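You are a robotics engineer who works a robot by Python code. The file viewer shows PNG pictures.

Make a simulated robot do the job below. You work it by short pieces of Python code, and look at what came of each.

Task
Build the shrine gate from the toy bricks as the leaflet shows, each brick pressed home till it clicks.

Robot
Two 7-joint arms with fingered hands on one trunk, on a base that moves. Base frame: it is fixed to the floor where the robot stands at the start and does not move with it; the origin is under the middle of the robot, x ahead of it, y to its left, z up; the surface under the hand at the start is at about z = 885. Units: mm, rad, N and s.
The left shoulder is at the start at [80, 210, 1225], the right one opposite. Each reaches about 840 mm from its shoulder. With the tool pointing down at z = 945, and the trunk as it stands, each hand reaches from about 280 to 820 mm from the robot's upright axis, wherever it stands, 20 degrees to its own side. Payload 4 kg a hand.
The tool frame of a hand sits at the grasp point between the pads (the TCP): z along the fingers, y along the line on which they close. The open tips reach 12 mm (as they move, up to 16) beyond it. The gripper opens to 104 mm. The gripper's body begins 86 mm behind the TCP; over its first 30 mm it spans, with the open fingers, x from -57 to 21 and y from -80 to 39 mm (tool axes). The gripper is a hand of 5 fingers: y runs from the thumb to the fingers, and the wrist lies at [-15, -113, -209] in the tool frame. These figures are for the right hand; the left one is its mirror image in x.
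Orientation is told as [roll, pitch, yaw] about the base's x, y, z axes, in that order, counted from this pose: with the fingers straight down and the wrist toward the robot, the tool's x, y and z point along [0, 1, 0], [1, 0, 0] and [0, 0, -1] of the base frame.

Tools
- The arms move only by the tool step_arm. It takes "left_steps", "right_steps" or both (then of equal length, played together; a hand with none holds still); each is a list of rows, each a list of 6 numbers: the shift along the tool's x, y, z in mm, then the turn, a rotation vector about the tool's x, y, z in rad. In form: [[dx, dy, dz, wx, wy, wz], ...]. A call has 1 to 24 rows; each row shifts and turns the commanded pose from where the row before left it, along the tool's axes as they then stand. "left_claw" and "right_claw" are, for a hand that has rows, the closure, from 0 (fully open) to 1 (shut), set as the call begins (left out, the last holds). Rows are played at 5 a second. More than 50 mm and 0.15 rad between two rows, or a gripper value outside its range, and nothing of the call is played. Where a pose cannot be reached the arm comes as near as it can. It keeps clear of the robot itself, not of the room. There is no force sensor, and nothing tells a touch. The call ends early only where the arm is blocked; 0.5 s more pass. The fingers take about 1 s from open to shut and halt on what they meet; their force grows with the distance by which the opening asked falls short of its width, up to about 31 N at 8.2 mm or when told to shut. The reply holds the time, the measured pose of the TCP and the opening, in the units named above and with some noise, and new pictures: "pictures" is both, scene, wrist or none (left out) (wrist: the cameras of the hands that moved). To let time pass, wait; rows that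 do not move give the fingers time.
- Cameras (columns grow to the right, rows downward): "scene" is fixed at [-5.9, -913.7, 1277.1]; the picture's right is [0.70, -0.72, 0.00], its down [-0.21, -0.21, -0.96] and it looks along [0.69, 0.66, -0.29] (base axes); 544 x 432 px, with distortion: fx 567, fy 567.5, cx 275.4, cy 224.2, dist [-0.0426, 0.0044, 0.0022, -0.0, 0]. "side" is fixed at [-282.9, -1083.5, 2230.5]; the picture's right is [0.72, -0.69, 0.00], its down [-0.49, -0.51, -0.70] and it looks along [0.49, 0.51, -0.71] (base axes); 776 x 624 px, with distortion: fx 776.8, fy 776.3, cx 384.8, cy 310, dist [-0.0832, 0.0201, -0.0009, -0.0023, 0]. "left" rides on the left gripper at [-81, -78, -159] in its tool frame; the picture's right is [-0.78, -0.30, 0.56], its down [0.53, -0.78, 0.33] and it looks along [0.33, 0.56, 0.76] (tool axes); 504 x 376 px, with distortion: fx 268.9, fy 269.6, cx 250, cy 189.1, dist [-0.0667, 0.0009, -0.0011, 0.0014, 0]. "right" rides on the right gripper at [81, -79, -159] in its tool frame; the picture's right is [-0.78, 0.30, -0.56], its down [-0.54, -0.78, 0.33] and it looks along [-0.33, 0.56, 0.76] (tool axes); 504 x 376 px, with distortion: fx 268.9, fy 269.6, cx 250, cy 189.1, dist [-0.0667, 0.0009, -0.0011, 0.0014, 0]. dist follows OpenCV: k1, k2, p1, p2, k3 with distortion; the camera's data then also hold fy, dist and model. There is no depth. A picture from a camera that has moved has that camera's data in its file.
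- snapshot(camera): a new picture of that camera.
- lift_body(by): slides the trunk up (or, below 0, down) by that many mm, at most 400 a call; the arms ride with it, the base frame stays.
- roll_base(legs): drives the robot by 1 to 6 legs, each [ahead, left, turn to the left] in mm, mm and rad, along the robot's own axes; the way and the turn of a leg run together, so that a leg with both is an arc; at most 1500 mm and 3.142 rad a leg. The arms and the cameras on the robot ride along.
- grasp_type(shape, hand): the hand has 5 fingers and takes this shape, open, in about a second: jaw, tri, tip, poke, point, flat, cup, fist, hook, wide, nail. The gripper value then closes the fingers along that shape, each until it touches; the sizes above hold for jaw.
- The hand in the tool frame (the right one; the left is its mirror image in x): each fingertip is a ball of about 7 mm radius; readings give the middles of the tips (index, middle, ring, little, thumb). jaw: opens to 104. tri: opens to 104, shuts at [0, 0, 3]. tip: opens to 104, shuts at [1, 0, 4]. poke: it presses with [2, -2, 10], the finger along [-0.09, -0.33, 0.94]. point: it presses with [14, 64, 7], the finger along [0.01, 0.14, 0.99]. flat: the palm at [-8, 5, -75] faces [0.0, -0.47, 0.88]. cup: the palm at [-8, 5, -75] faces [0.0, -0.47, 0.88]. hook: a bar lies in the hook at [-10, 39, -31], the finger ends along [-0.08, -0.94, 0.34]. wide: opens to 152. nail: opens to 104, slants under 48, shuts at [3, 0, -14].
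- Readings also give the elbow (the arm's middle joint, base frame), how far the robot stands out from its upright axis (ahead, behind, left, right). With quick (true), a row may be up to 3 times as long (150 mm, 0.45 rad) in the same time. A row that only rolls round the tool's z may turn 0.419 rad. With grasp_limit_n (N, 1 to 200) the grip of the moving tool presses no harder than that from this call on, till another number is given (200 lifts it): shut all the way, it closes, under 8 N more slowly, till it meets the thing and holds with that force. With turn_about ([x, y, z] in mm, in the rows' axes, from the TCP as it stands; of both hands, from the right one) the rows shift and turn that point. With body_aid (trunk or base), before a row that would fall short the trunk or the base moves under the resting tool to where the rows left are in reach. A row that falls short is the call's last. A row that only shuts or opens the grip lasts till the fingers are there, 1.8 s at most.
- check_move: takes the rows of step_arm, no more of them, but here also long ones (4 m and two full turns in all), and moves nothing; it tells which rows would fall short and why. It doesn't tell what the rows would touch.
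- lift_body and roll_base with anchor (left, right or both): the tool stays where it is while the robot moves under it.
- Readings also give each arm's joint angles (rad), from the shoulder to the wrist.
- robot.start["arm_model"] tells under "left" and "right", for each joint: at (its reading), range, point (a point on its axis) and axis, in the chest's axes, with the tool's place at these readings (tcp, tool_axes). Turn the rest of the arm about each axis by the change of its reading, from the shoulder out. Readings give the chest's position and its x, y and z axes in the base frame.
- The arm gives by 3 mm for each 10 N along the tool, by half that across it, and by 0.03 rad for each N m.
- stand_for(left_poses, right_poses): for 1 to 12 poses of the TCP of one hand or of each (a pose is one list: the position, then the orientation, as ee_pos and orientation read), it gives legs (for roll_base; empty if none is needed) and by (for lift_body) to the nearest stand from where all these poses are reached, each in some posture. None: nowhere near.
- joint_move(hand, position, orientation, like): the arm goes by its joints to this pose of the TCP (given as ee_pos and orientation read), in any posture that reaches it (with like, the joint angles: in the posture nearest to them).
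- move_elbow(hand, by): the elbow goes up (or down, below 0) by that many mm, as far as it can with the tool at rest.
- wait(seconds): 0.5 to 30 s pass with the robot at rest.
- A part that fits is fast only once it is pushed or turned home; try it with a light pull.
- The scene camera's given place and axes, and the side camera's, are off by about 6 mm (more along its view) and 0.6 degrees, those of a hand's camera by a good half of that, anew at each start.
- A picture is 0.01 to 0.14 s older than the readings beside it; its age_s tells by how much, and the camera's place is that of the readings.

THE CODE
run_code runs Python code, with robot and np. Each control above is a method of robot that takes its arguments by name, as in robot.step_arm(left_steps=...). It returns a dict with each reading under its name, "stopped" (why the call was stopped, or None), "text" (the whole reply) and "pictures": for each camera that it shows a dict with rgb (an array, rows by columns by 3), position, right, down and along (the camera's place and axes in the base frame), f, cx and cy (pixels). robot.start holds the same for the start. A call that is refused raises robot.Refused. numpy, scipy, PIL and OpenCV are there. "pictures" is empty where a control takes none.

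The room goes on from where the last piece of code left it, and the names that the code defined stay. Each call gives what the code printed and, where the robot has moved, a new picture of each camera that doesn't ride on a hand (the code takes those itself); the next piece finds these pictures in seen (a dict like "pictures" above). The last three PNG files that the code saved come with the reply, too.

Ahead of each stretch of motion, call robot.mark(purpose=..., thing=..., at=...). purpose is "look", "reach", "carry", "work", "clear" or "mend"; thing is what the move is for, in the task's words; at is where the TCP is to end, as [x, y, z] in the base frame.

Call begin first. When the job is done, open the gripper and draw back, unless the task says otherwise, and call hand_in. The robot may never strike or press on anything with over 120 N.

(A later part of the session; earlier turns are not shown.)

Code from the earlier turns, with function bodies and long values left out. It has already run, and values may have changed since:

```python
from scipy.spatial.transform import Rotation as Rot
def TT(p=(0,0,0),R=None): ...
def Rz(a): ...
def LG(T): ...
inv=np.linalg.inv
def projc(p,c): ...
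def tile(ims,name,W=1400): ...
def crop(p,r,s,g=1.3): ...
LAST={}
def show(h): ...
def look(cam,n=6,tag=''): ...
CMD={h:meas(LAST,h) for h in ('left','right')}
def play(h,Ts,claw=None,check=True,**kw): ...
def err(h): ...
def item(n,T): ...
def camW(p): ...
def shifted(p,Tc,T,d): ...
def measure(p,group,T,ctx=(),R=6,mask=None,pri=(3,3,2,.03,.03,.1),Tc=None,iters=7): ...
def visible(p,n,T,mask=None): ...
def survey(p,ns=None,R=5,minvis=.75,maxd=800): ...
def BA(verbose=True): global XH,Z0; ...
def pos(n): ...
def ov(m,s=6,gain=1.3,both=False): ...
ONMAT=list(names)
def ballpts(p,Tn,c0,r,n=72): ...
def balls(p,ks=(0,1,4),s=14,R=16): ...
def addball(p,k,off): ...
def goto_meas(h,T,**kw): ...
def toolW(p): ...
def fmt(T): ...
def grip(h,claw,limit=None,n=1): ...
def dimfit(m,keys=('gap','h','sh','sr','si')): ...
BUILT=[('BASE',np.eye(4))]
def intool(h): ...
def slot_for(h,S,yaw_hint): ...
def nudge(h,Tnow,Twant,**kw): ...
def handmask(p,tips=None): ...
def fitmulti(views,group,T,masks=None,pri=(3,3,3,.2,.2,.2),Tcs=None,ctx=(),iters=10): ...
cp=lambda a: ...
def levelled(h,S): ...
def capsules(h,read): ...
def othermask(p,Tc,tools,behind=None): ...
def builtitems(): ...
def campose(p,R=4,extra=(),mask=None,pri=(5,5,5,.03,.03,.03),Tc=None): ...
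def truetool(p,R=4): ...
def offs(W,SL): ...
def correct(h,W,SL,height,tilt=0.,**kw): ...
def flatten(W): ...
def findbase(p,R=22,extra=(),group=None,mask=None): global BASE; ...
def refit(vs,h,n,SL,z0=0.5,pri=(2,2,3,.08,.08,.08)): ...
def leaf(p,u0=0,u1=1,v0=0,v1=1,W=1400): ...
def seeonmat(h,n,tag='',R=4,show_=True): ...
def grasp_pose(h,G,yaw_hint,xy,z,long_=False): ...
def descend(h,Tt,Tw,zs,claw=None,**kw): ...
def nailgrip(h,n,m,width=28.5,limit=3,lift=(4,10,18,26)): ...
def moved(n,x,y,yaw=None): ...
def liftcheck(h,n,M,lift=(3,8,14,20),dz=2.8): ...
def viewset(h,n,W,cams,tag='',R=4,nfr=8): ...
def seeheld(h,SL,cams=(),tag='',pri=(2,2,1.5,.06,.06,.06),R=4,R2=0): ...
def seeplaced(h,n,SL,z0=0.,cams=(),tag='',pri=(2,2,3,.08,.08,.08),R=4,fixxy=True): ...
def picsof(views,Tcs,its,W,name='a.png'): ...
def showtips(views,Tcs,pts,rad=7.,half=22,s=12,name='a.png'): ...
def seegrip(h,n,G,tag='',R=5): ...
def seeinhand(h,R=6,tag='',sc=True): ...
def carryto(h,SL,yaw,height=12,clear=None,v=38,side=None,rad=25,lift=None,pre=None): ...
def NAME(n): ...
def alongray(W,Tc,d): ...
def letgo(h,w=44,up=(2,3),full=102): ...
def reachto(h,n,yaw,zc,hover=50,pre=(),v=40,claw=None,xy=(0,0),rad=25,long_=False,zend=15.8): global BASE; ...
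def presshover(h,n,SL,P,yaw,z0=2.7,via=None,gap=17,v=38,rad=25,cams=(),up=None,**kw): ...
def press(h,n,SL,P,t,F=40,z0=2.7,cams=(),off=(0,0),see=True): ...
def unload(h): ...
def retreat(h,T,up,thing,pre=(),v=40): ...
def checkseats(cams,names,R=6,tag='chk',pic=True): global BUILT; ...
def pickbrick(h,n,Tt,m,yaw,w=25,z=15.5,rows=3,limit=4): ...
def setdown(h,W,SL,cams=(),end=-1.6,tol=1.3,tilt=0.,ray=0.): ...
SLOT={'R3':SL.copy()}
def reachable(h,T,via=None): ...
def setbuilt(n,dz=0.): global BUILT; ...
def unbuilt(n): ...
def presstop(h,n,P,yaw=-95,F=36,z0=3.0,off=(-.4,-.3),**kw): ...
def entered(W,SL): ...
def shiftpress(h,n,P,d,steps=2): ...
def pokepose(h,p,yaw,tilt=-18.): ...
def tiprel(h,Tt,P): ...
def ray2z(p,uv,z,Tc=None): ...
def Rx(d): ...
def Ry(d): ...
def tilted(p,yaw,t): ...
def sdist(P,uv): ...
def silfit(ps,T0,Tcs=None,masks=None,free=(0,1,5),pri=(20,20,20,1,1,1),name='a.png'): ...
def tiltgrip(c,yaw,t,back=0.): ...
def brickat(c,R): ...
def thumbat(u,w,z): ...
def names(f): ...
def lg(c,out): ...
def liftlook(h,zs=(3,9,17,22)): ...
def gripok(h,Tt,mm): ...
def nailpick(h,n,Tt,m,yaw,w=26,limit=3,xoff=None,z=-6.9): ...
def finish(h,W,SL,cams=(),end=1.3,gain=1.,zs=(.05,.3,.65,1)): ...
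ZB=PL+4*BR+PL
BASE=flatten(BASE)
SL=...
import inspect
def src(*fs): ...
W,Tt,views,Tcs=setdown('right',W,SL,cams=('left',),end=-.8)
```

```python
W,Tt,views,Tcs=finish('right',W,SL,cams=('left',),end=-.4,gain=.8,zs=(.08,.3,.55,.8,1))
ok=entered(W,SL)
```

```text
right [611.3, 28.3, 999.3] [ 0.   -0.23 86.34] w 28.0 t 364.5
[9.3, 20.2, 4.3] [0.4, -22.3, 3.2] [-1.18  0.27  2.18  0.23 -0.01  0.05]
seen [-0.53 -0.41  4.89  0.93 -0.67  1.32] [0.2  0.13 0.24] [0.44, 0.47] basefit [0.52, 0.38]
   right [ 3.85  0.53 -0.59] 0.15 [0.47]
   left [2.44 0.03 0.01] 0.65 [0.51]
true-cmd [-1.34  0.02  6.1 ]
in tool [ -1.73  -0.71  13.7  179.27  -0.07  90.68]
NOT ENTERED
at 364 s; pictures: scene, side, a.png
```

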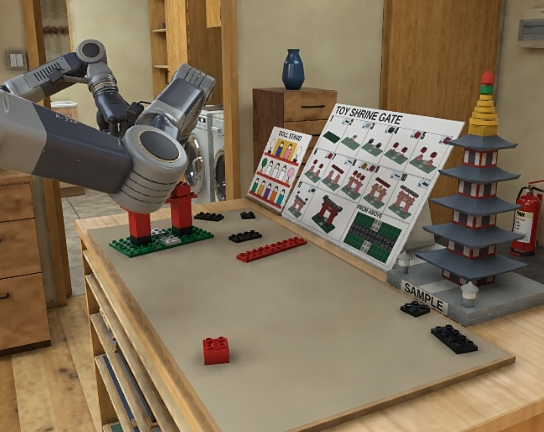

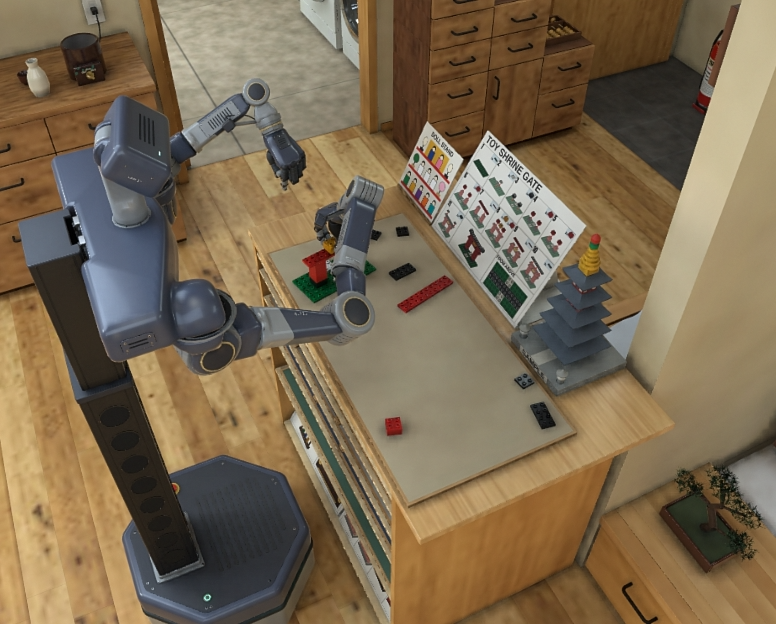

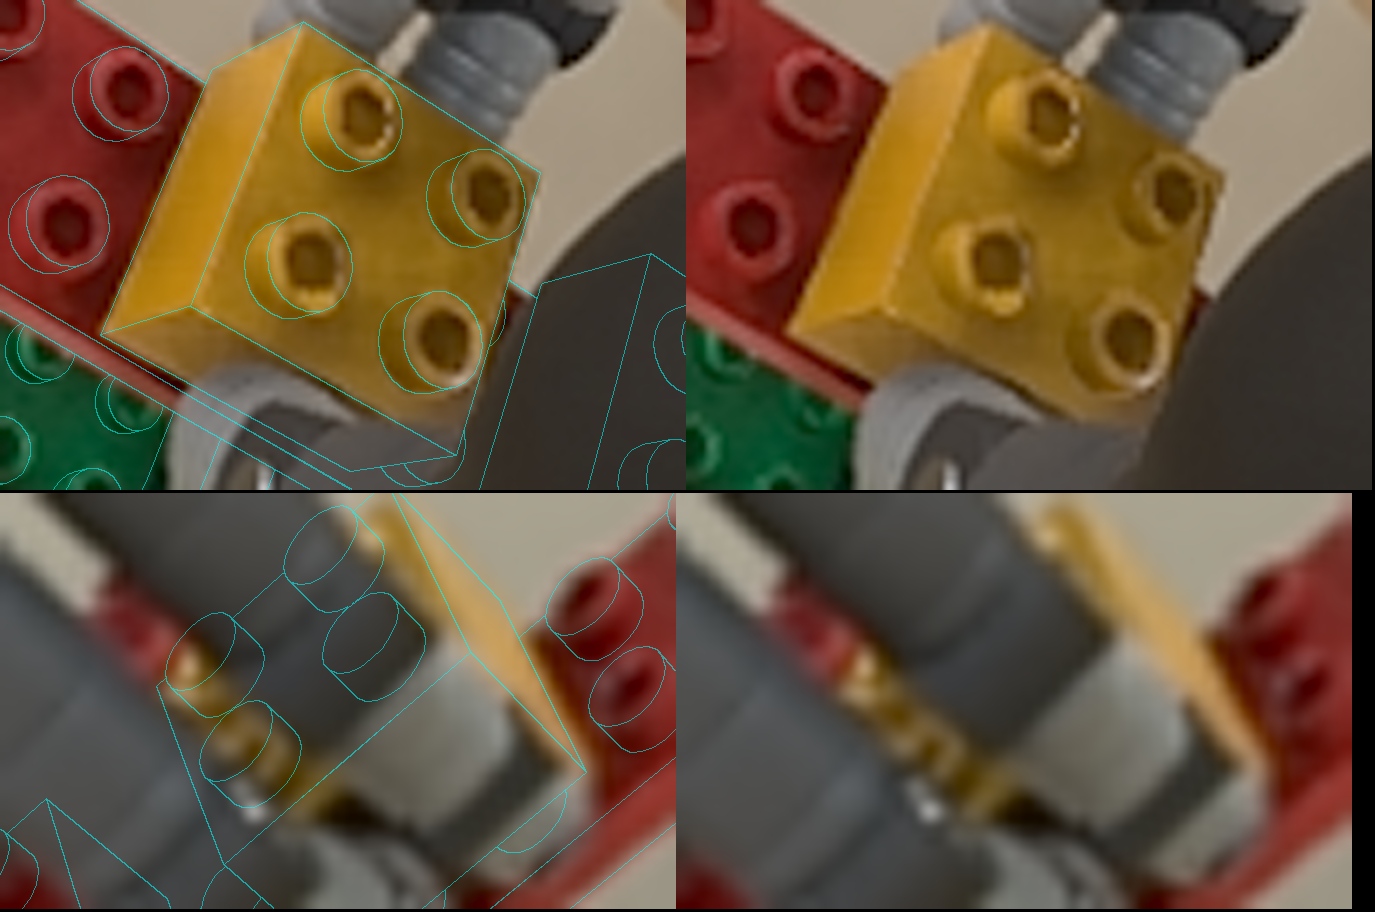

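```python
print(LAST['right_fingertips'])
v=views[0]; Tc=Tcs[0]
keep=dict(BUILT)
ctx=[item(a,BASE@b) for a,b in BUILT if a!='L2']+[item('Y',W)]
mb=measure(v,[item('L2',np.eye(4))],BASE@keep['L2'],ctx=ctx,R=3,pri=(1,1,.05,.002,.002,.02),Tc=Tc)
print('beam',offs(mb['W'],keep['L2']),mb['rms'],mb['sd'][:3])
Bb=mb['W']@inv(keep['L2'])
for z in (2.5,3.2,3.8,4.4):
    m1=measure(v,[item('Y',np.eye(4))],Bb@TT([0,0,z])@SL,ctx=builtitems(),R=3,pri=(2,2,.01,.03,.03,.06),Tc=Tc)
    print(z,fmt(inv(Bb)@m1['W']@inv(SL)),round(m1['rms'],3))
```

```text
[[9.3, 20.2, 4.3], [-8.9, 20.7, 2.8], [-25.5, -4.0, -64.7], [-37.2, -4.8, -71.8], [0.4, -22.3, 3.2]]
beam [-0.01 -0.4   0.02  0.24  0.23 -0.05] 0.39591253040680735 [0.03213713 0.04240783 0.04664942]
2.5 [ 1.07  1.63  2.5   0.35 -0.42  1.51] 0.474
3.2 [ 0.88  2.09  3.21  0.76 -0.5   1.56] 0.458
3.8 [ 1.06  1.74  3.82  0.72 -0.75  1.46] 0.451
4.4 [ 1.02  0.86  4.41  0.42 -0.87  1.33] 0.445
at 364 s; pictures: none, as the robot has not moved
```

```python
def offsB(W,SL,B):
    S=B@SL; d=B[:3,:3].T@(W[:3,3]-S[:3,3]); rv=B[:3,:3].T@Rot.from_matrix(W[:3,:3]@S[:3,:3].T).as_rotvec(); return np.r_[d,np.degrees(rv)].round(2)
for z in (2.5,3.2,3.8,4.4,5):
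    m1=measure(v,[item('Y',np.eye(4))],Bb@TT([0,0,z])@SL,ctx=builtitems(),R=3,pri=(2,2,.01,.03,.03,.06),Tc=Tc)
    print(z,offsB(m1['W'],SL,Bb),round(m1['rms'],3))
s=look('side',12); sc=look('scene',12)
c=projc(s,(inv(camW(s))@W)[:3,3]).astype(int)
tile([crop(s,[c[0]-45,c[1]-45,c[0]+45,c[1]+45],8),crop(views[0],[170,150,330,290],5),crop(views[1],[0,0,504,376],1.5)],'a.png')
```

```text
2.5 [ 0.43  1.07  2.5   0.35 -0.41  1.51] 0.474
3.2 [ 0.14  0.89  3.2   0.76 -0.49  1.57] 0.458
3.8 [-0.08  0.58  3.8   0.73 -0.74  1.46] 0.451
4.4 [-0.33  0.17  4.4   0.43 -0.86  1.34] 0.445
5 [-0.61 -0.1   5.    0.48 -0.9   1.31] 0.445
at 364 s; pictures: a.png
```

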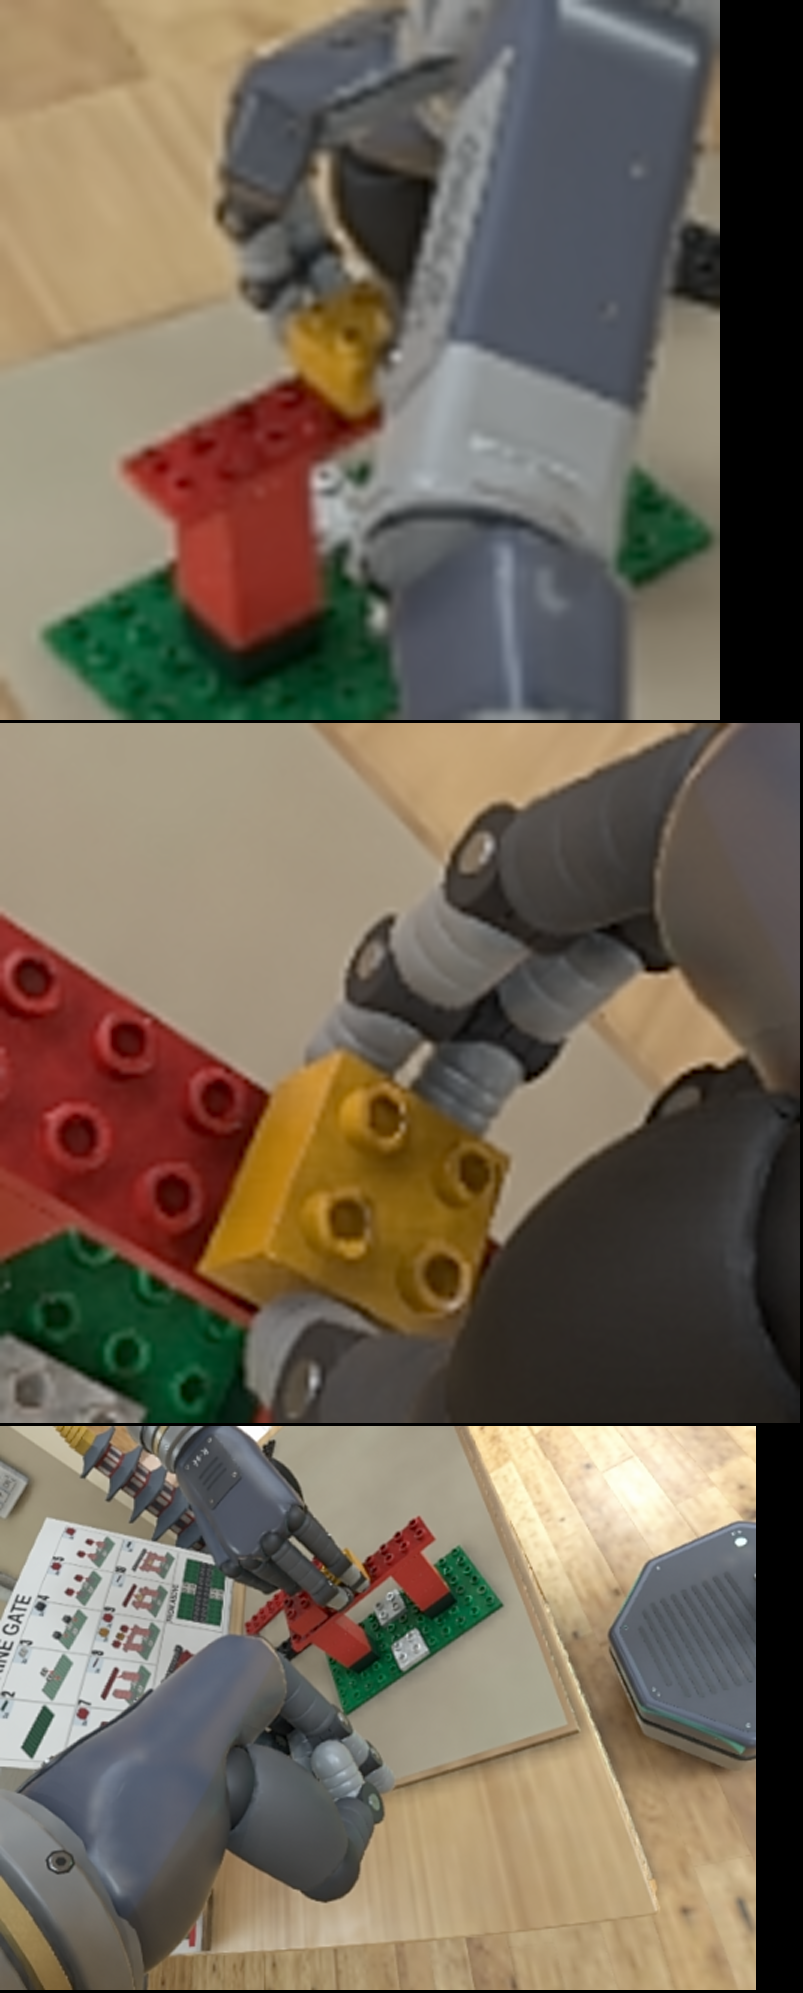

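```python
C=CMD['right']; c=W[:3,3]-(Tt[:3,3]-C[:3,3])
Rr=Rz(np.radians(-1.8))
Tn=TT(c+Rr@(C[:3,3]-c)+BASE[:3,:3]@[.5,0,-.5],Rr@C[:3,:3])
robot.mark(purpose='carry',thing=NAME('Y'),at=[float(x) for x in Tn[:3,3]])
r=play('right',[Tn]); show('right'); print(r['right_fingertips'][:2],r['right_fingertips'][4],err('right'))
W,Tt,views,Tcs=seeplaced('right','Y',SL,z0=3.3,cams=('left',),tag='Yset2'); print('in tool',fmt(inv(Tt)@W))
```

```text
right [611.3, 28.6, 999.1] [-0.17  0.06 84.45] w 28.1 t 365.1
[[9.5, 19.3, 3.7], [-8.9, 20.7, 2.8]] [0.4, -22.3, 3.2] [-1.7   0.57  2.48 -0.07 -0.17 -0.04]
seen [-0.43 -0.34  4.89  0.92 -1.39  0.42] [0.22 0.15 0.28] [0.46, 0.39] basefit [0.52, 0.38]
   right [ 4.1   0.79 -1.37] 0.15 [0.47]
   left [ 2.95  0.23 -0.24] 0.6 [0.46]
true-cmd [-1.85  0.49  5.92]
in tool [ -1.85  -1.09  13.02 178.66  -0.19  90.07]
at 365 s; pictures: scene, side, a.png
```

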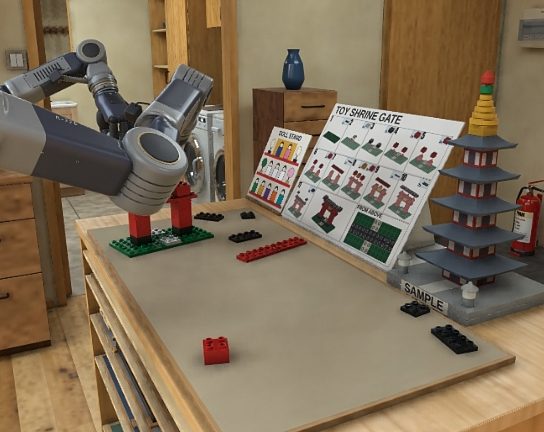

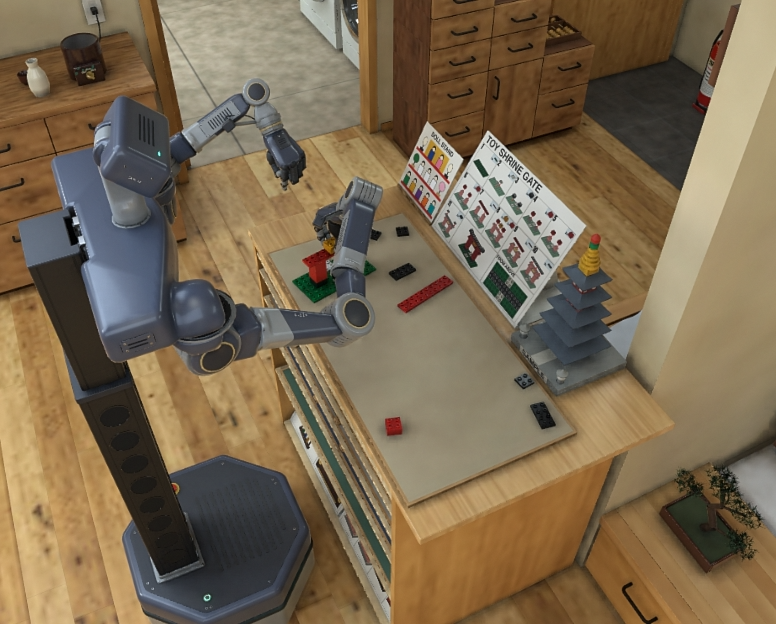

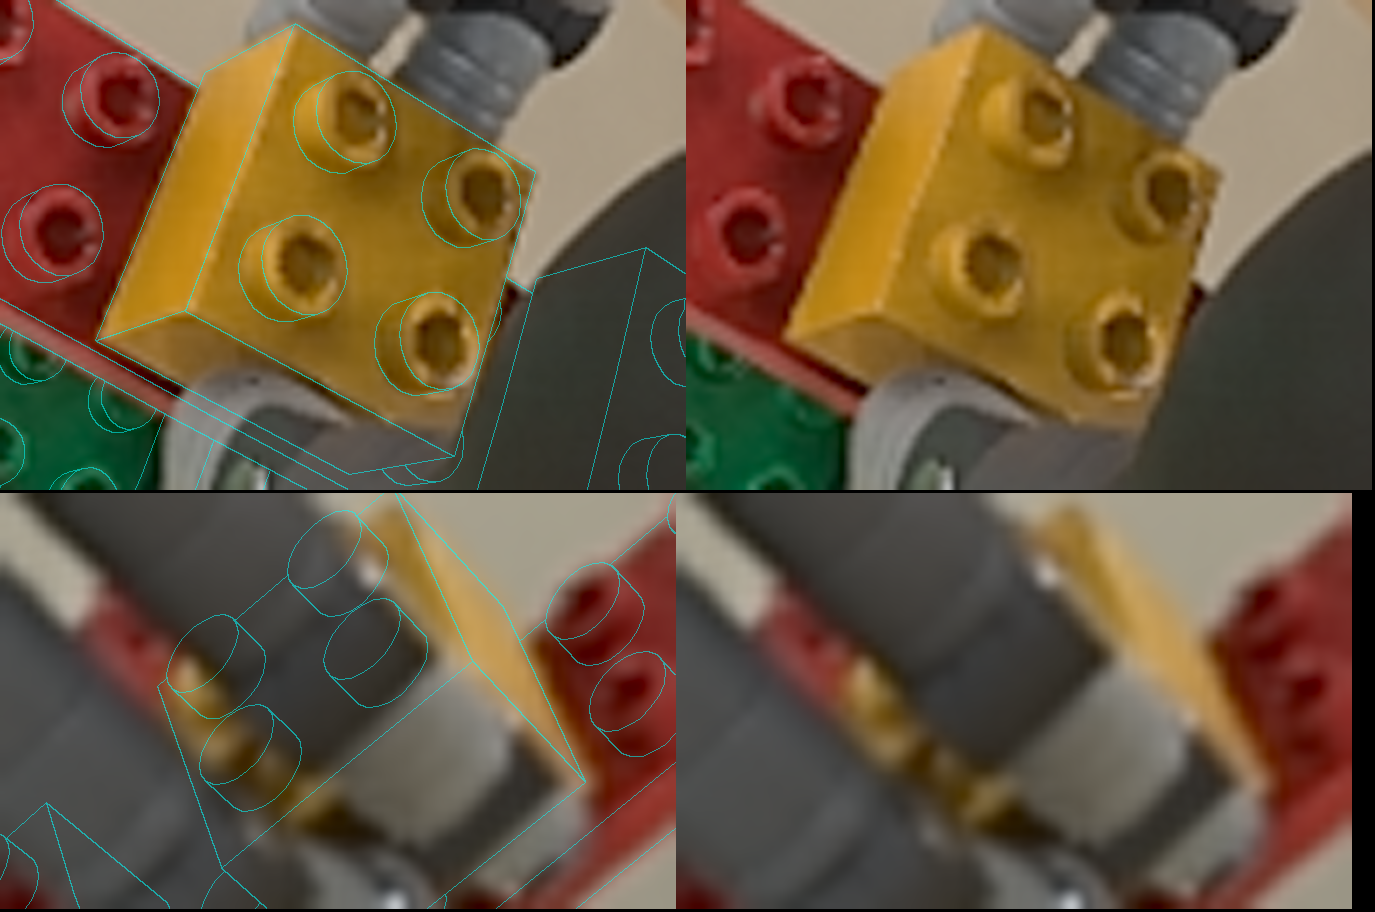

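```python
letgo('right',up=(3,4.5)); setbuilt('Y',3.6)
v,Tt,m=reachto('right','R8',55,1058,hover=50,pre=[[560,-60,1058]])
vs=checkseats(['left','scene'],['Y','R7'],R=6)
```

```text
right [611.5, 27.3, 1000.6] [-0.17  0.29 84.45] w 35.0 t 365.9
right [391.4, -410.1, 944.6] [-0.11  0.   54.03] w 44.1 t 370.1
  meas-cmd [-1.74  1.07  0.88 -0.07 -0.09 -0.11]
[[9.0, 31.3, 4.0], [-9.1, 29.3, 4.5]] [0.3, -29.9, 3.3] [80.7, -429.3, 1021.1]
R8 [ 390.69 -409.73  895.09   -0.02   -0.04  -35.96] 0.45 in tool [   0.08    0.78   51.07 -179.95   -0.13  179.95] true-cmd [-2.92  0.9   2.45] [('R8', 1.0)]
BASE [611.75  27.92 896.18   0.23   0.1   -5.57] 0.38
   left Y [-0.24 -0.06  0.22] 0.16 [0.33]
   left R7 [-0.62  0.09 -0.61] 0.23 [0.52]
Traceback (most recent call last):
  File "code174", line 3, in <module>
    vs=checkseats(['left','scene'],['Y','R7'],R=6)
  File "code99", line 15, in checkseats
    W1,sd,rm=fitmulti([v],[item(n,np.eye(4))],BASE@L,Tcs=[Tc],ctx=ctx,pri=(.02,.02,3,.02,.02,.001)); print('  ',v['cam'],n,offs(W1,L)[2:5],sd[2].round(2),rm)
             ~~~~~~~~^^^^^^^^^^^^^^^^^^^^^^^^^^^^^^^^^^^^^^^^^^^^^^^^^^^^^^^^^^^^^^^^^^^^^^^^^^^^^^
  File "code42", line 6, in fitmulti
    pats.append((Patch(p,Tc,mk(T),range(len(group)),mask),(lambda Tc:lambda x:(Tc,mk(T@EX(x)),None))(Tc),None))
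                 ~~~~~^^^^^^^^^^^^^^^^^^^^^^^^^^^^^^^^^^^
numpy.linalg.LinAlgError: 0-dimensional array given. Array must be at least two-dimensional
at 370 s; pictures: scene, side, b.png
```

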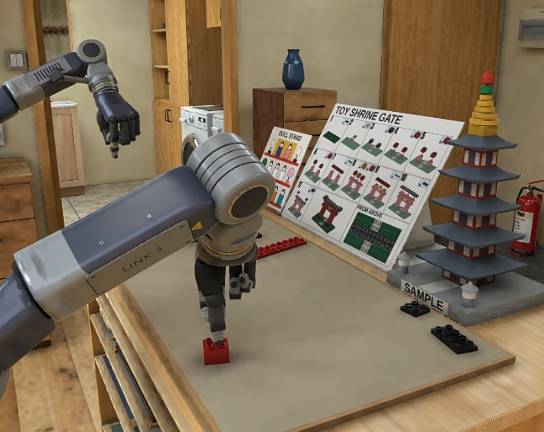

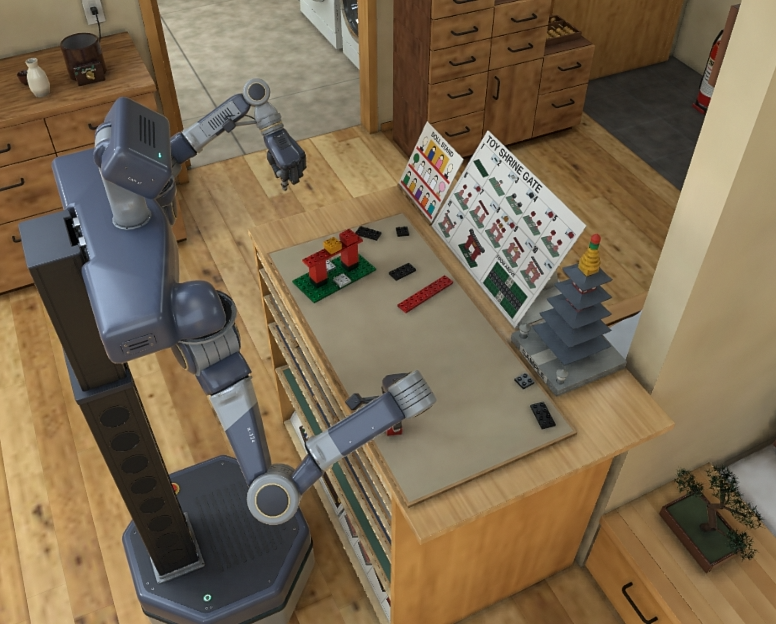

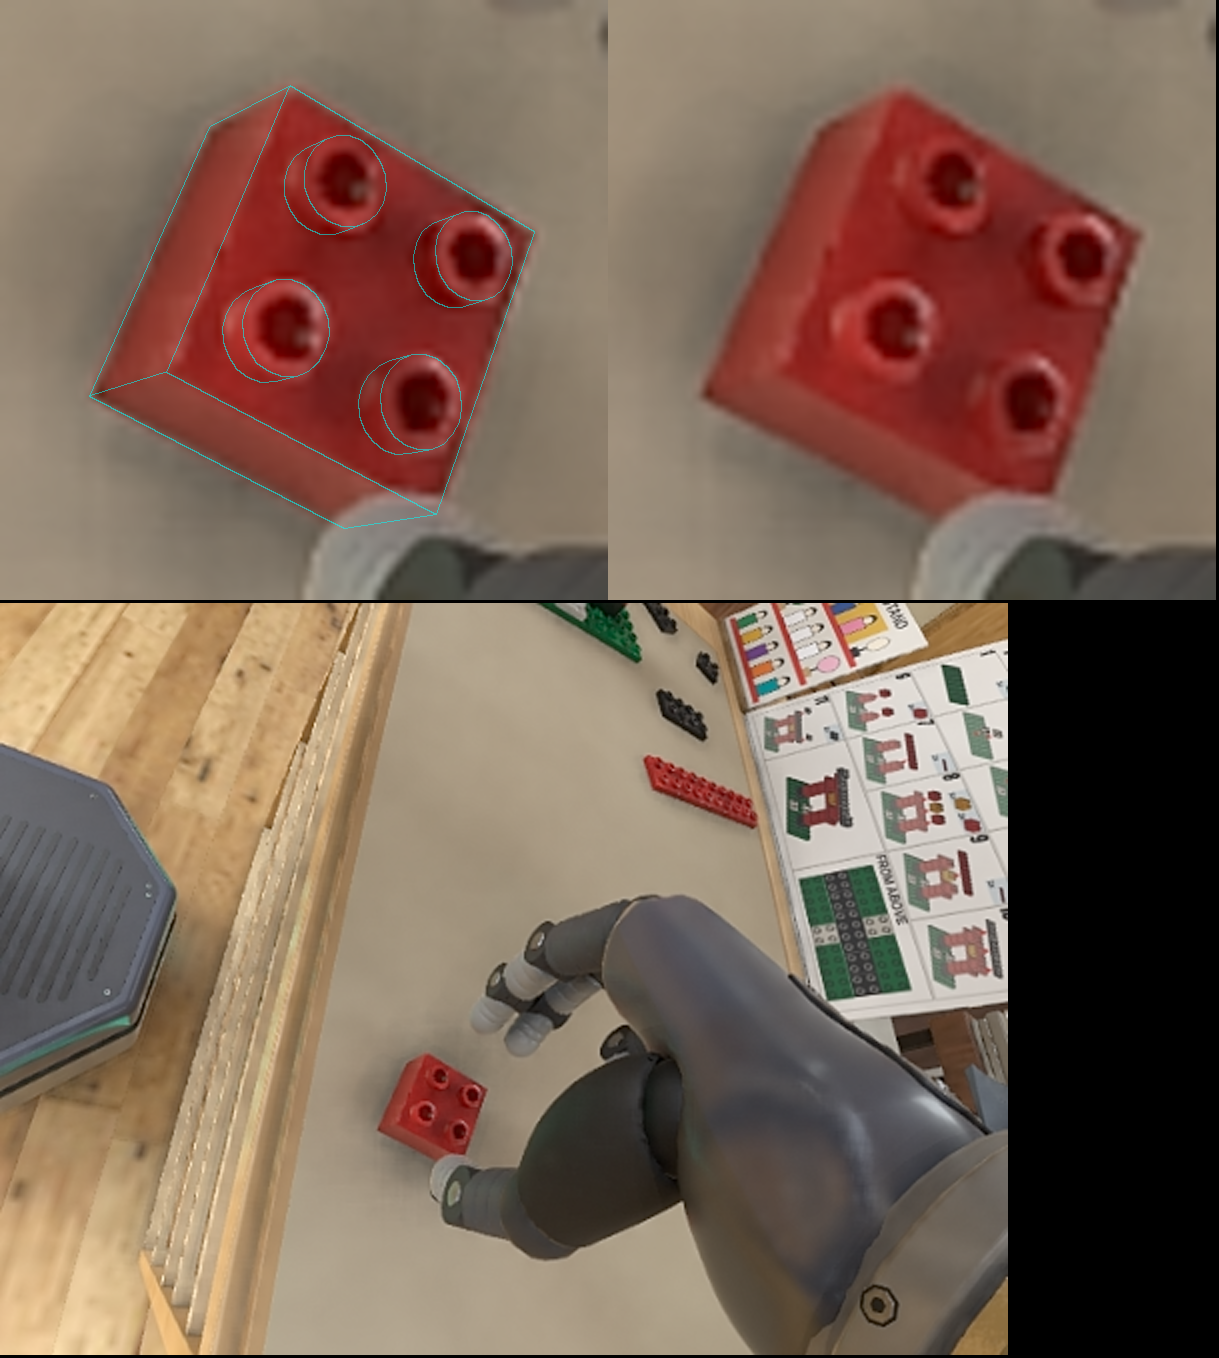

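```python
setbuilt('Y',3.3); setbuilt('R7',3.2)
v,Tt,mm=pickbrick('right','R8',Tt,m,55,w=22,z=14.2,limit=8)
if gripok('right',Tt,mm): ok=liftlook('right')
```

```text
right [392.9, -409.2, 908.3] [ 0.   -0.11 53.92] w 44.1 t 371.3
right [392.5, -409.1, 908.1] [-0.06  0.   54.09] w 27.6 t 373.2
  tips [[9.3, 20.5, 3.6], [-7.6, 20.0, 4.4]] [0.4, -22.2, 2.5] err [-1.35  1.2   1.26 -0.19 -0.14 -0.1 ]
held [  -0.27   -1.13   13.52 -179.99    0.61  178.76] 0.47 [0.18 0.2  0.25] moved [ 0.88  1.39  0.18  0.01 -0.63  1.32]
grip span 42.4 ok
right [392.7, -408.6, 929.2] [-0.06  0.   54.09] w 27.6 t 374.3
[[9.3, 20.5, 3.6], [-7.6, 20.0, 4.4]] [0.4, -22.2, 2.5]
held [ -0.01  -1.18  15.5  179.02  -2.2  178.31] 0.42 [0.13 0.16 0.22]
change [ 0.26 -0.05  1.98 -0.99 -2.81 -0.45] ok
at 375 s; pictures: scene, side, a.png
```

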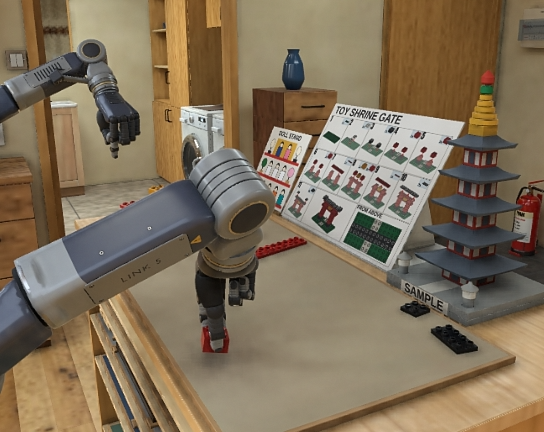

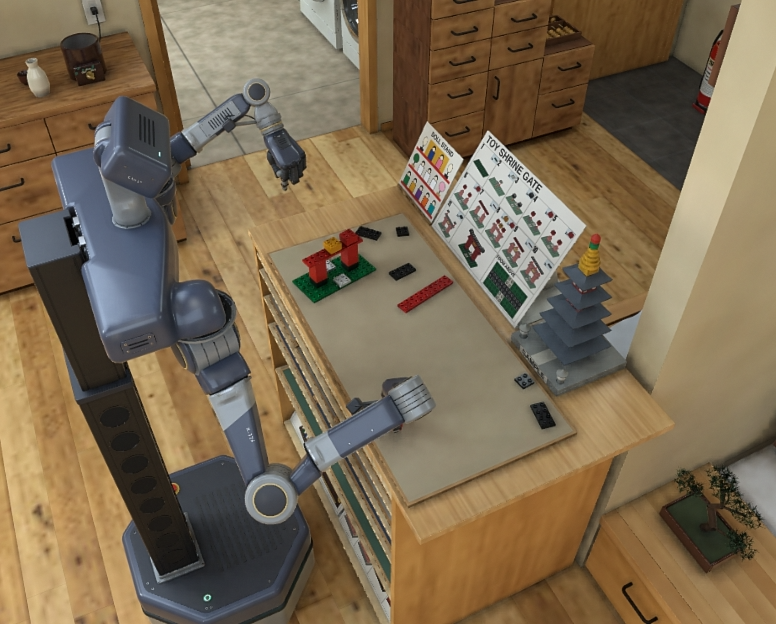

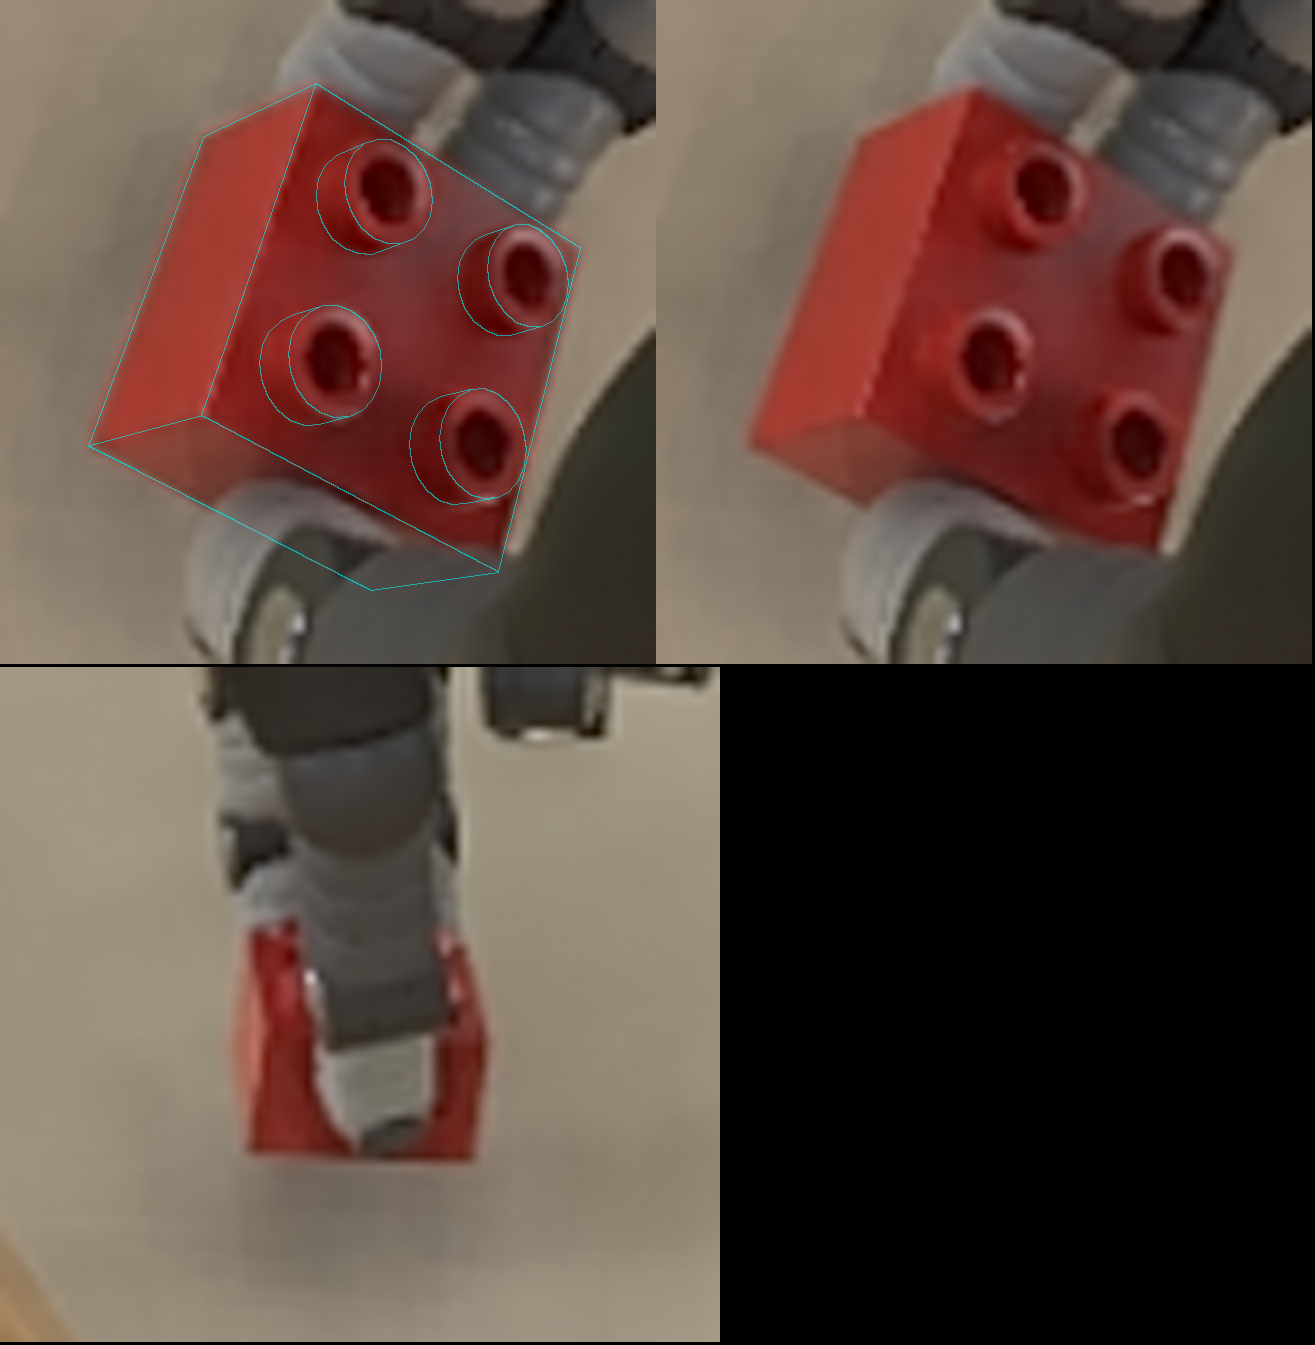

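```python
SL=carryto('right',TT([-48,0,ZB]),83,height=11,clear=1020,lift=938,pre=[[495,-190,948],[548,-62,1018]],v=36,rad=40)
W,Tt,views,Tcs=seeheld('right',SL,cams=('left',),tag='R8h',R2=6)
```

```text
right [564.6, 33.4, 1009.9] [ 0.11 -0.06 82.79] w 26.4 t 378.8
  meas-cmd [-1.91  0.85  0.01  0.07  0.11  0.05]
[[8.9, 19.3, 3.6], [-7.6, 20.0, 4.4]] [1.1, -22.0, 3.2] [379.3, -296.7, 1113.8]
predicted [-0.03  0.68  9.67 -0.76  2.16  0.15] basefit [0.57, 0.39]
seen [-2.13 -0.01  5.78 -0.66  9.25 -1.22] [0.15 0.17 0.22] [0.45, 0.44] in tool [  2.08  -1.94  19.38 179.12  -9.29 179.71]
true-cmd [-2.38  1.82 -0.02]
at 379 s; pictures: scene, side, a.png
```

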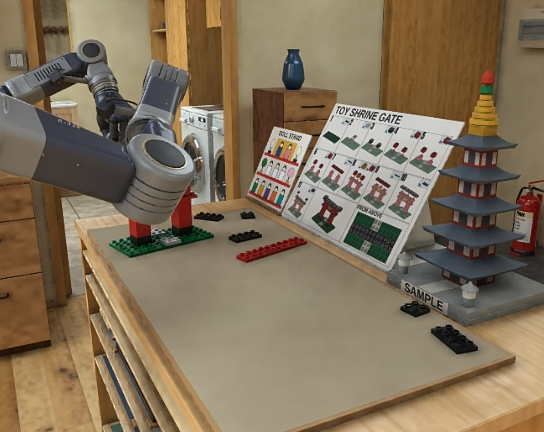

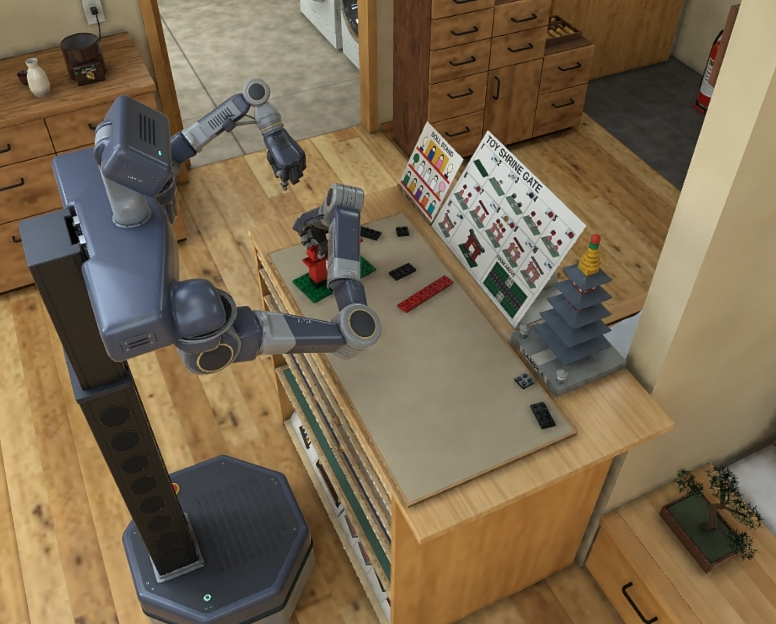

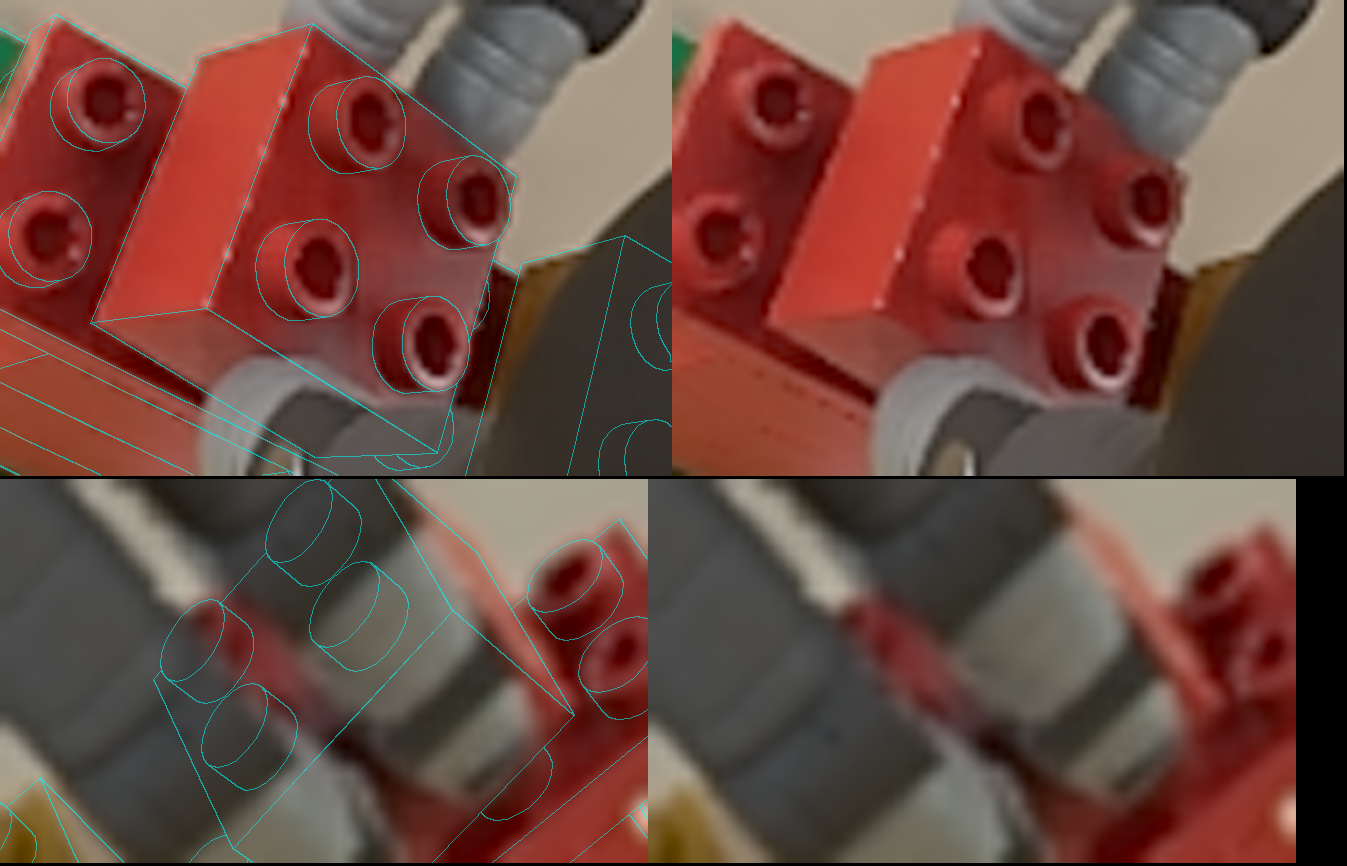

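```python
h='right'
W=alongray(W,Tcs[0],-.4)
Tn=correct(h,W,SL,6.6,tilt=1.)
C=CMD[h]
rv=Rot.from_matrix(C[:3,:3].T@Tn[:3,:3]).as_rotvec()
Ts=[TT(C[:3,3]+(Tn[:3,3]-C[:3,3])*a+[0,0,z],C[:3,:3]@Rot.from_rotvec(rv*a).as_matrix()) for a,z in((.3,.6),(.75,.4),(1,0))]
r=play(h,Ts); show(h); print(r[h+'_fingertips'][:2],r[h+'_fingertips'][4],err(h))
W,Tt,views,Tcs=seeheld(h,SL,cams=('left',),tag='R8h2',R2=5)
```

```text
right [565.9, 34.6, 1012.1] [-9.4  -0.8  83.77] w 25.1 t 379.9
[[9.0, 20.0, 4.4], [-8.6, 20.3, 4.5]] [1.1, -22.0, 3.2] [ 0.22  1.94  1.2   0.05 -0.16 -0.2 ]
predicted [-0.8  -0.16  6.77  0.03  0.06 -0.16] basefit [0.58, 0.39]
seen [-0.45  0.06  6.56 -0.38 -0.28 -0.77] [0.18 0.19 0.25] [0.45, 0.46] in tool [   1.77   -1.72   19.65  178.61   -8.93 -179.68]
true-cmd [-3.4   1.55  0.06]
at 380 s; pictures: scene, side, a.png
```

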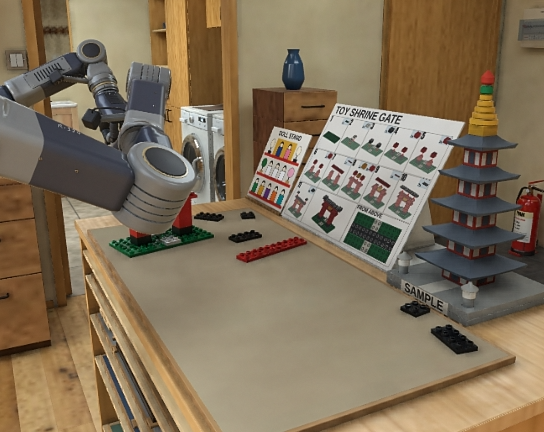

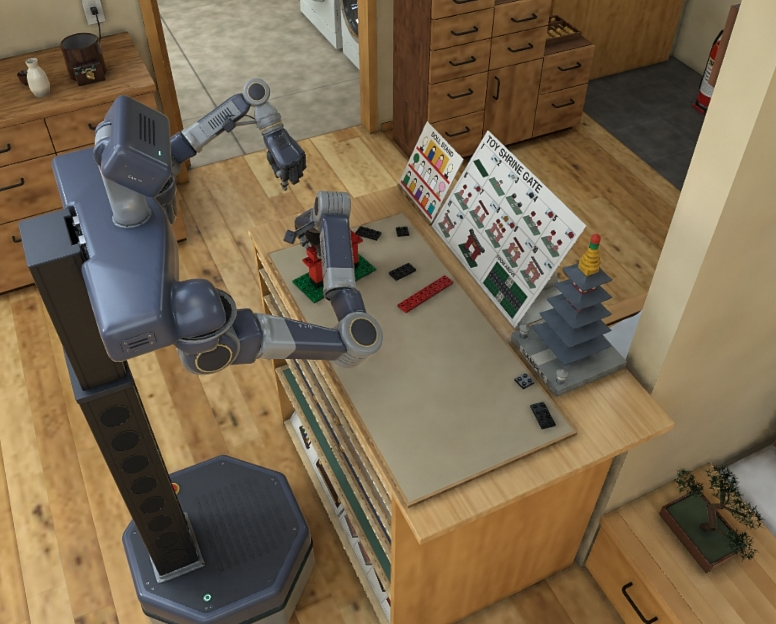

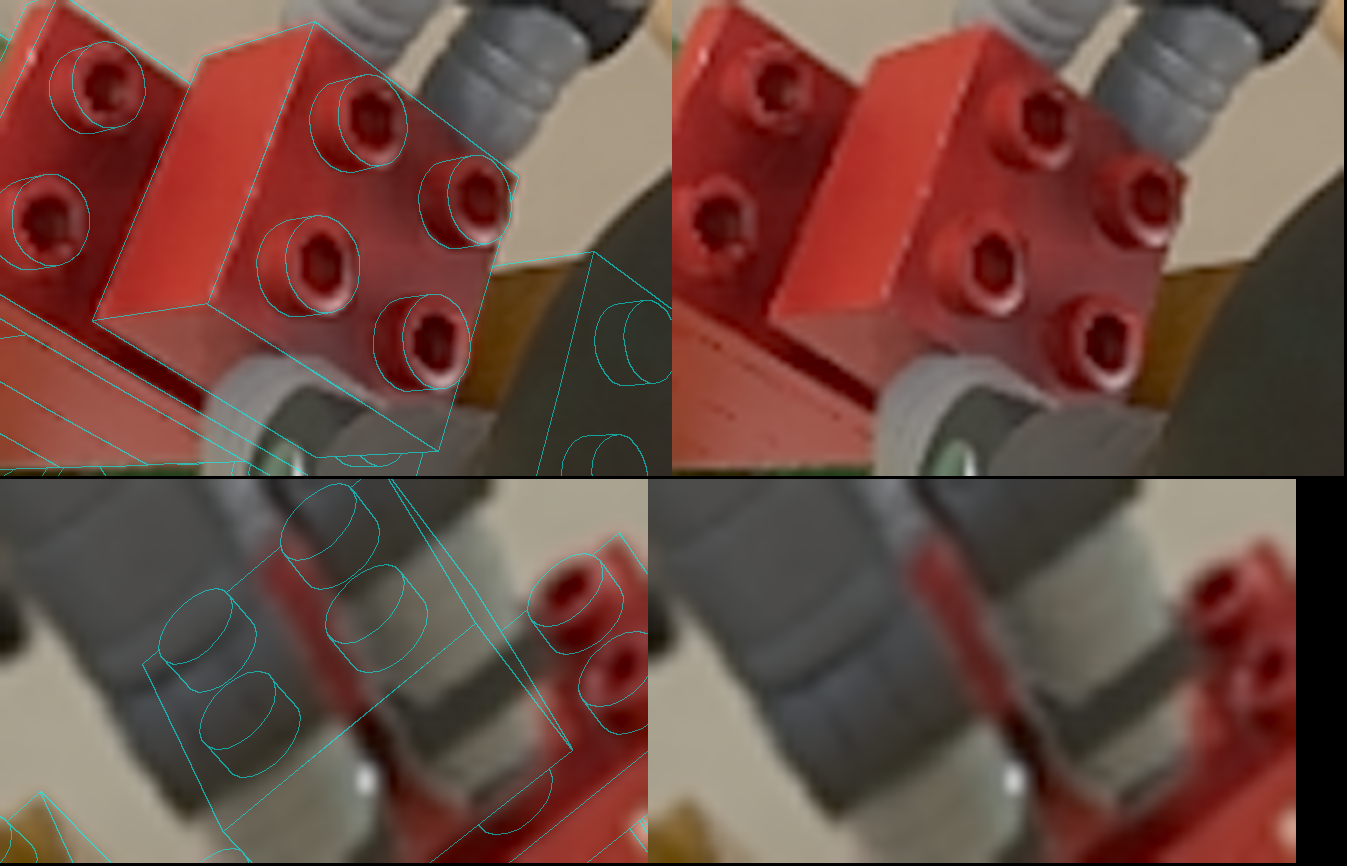

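```python
W=alongray(W,Tcs[0],-.4)
W,Tt,views,Tcs=finish('right',W,SL,cams=(),end=.3,gain=.8,zs=(.08,.3,.55,.8,1))
SLOT['R8']=SL.copy(); ok=entered(W,SL)
```

```text
right [564.0, 34.0, 1006.2] [-9.4  -0.69 84.57] w 25.1 t 381.0
[9.0, 20.0, 4.4] [0.0, -22.3, 3.5] [-2.21  1.3   1.86 -0.06 -0.15 -0.16]
seen [ 0.84 -0.09  2.74 -0.89 -0.52  0.29] [0.11 0.15 0.04] [0.5] basefit [0.6]
   right [3.3  0.01 0.8 ] 0.15 [0.52]
true-cmd [-3.    1.04  2.41]
in tool [   1.55   -1.57   19.3   177.97   -9.1  -179.93]
entered
at 381 s; pictures: scene, side, a.png
```

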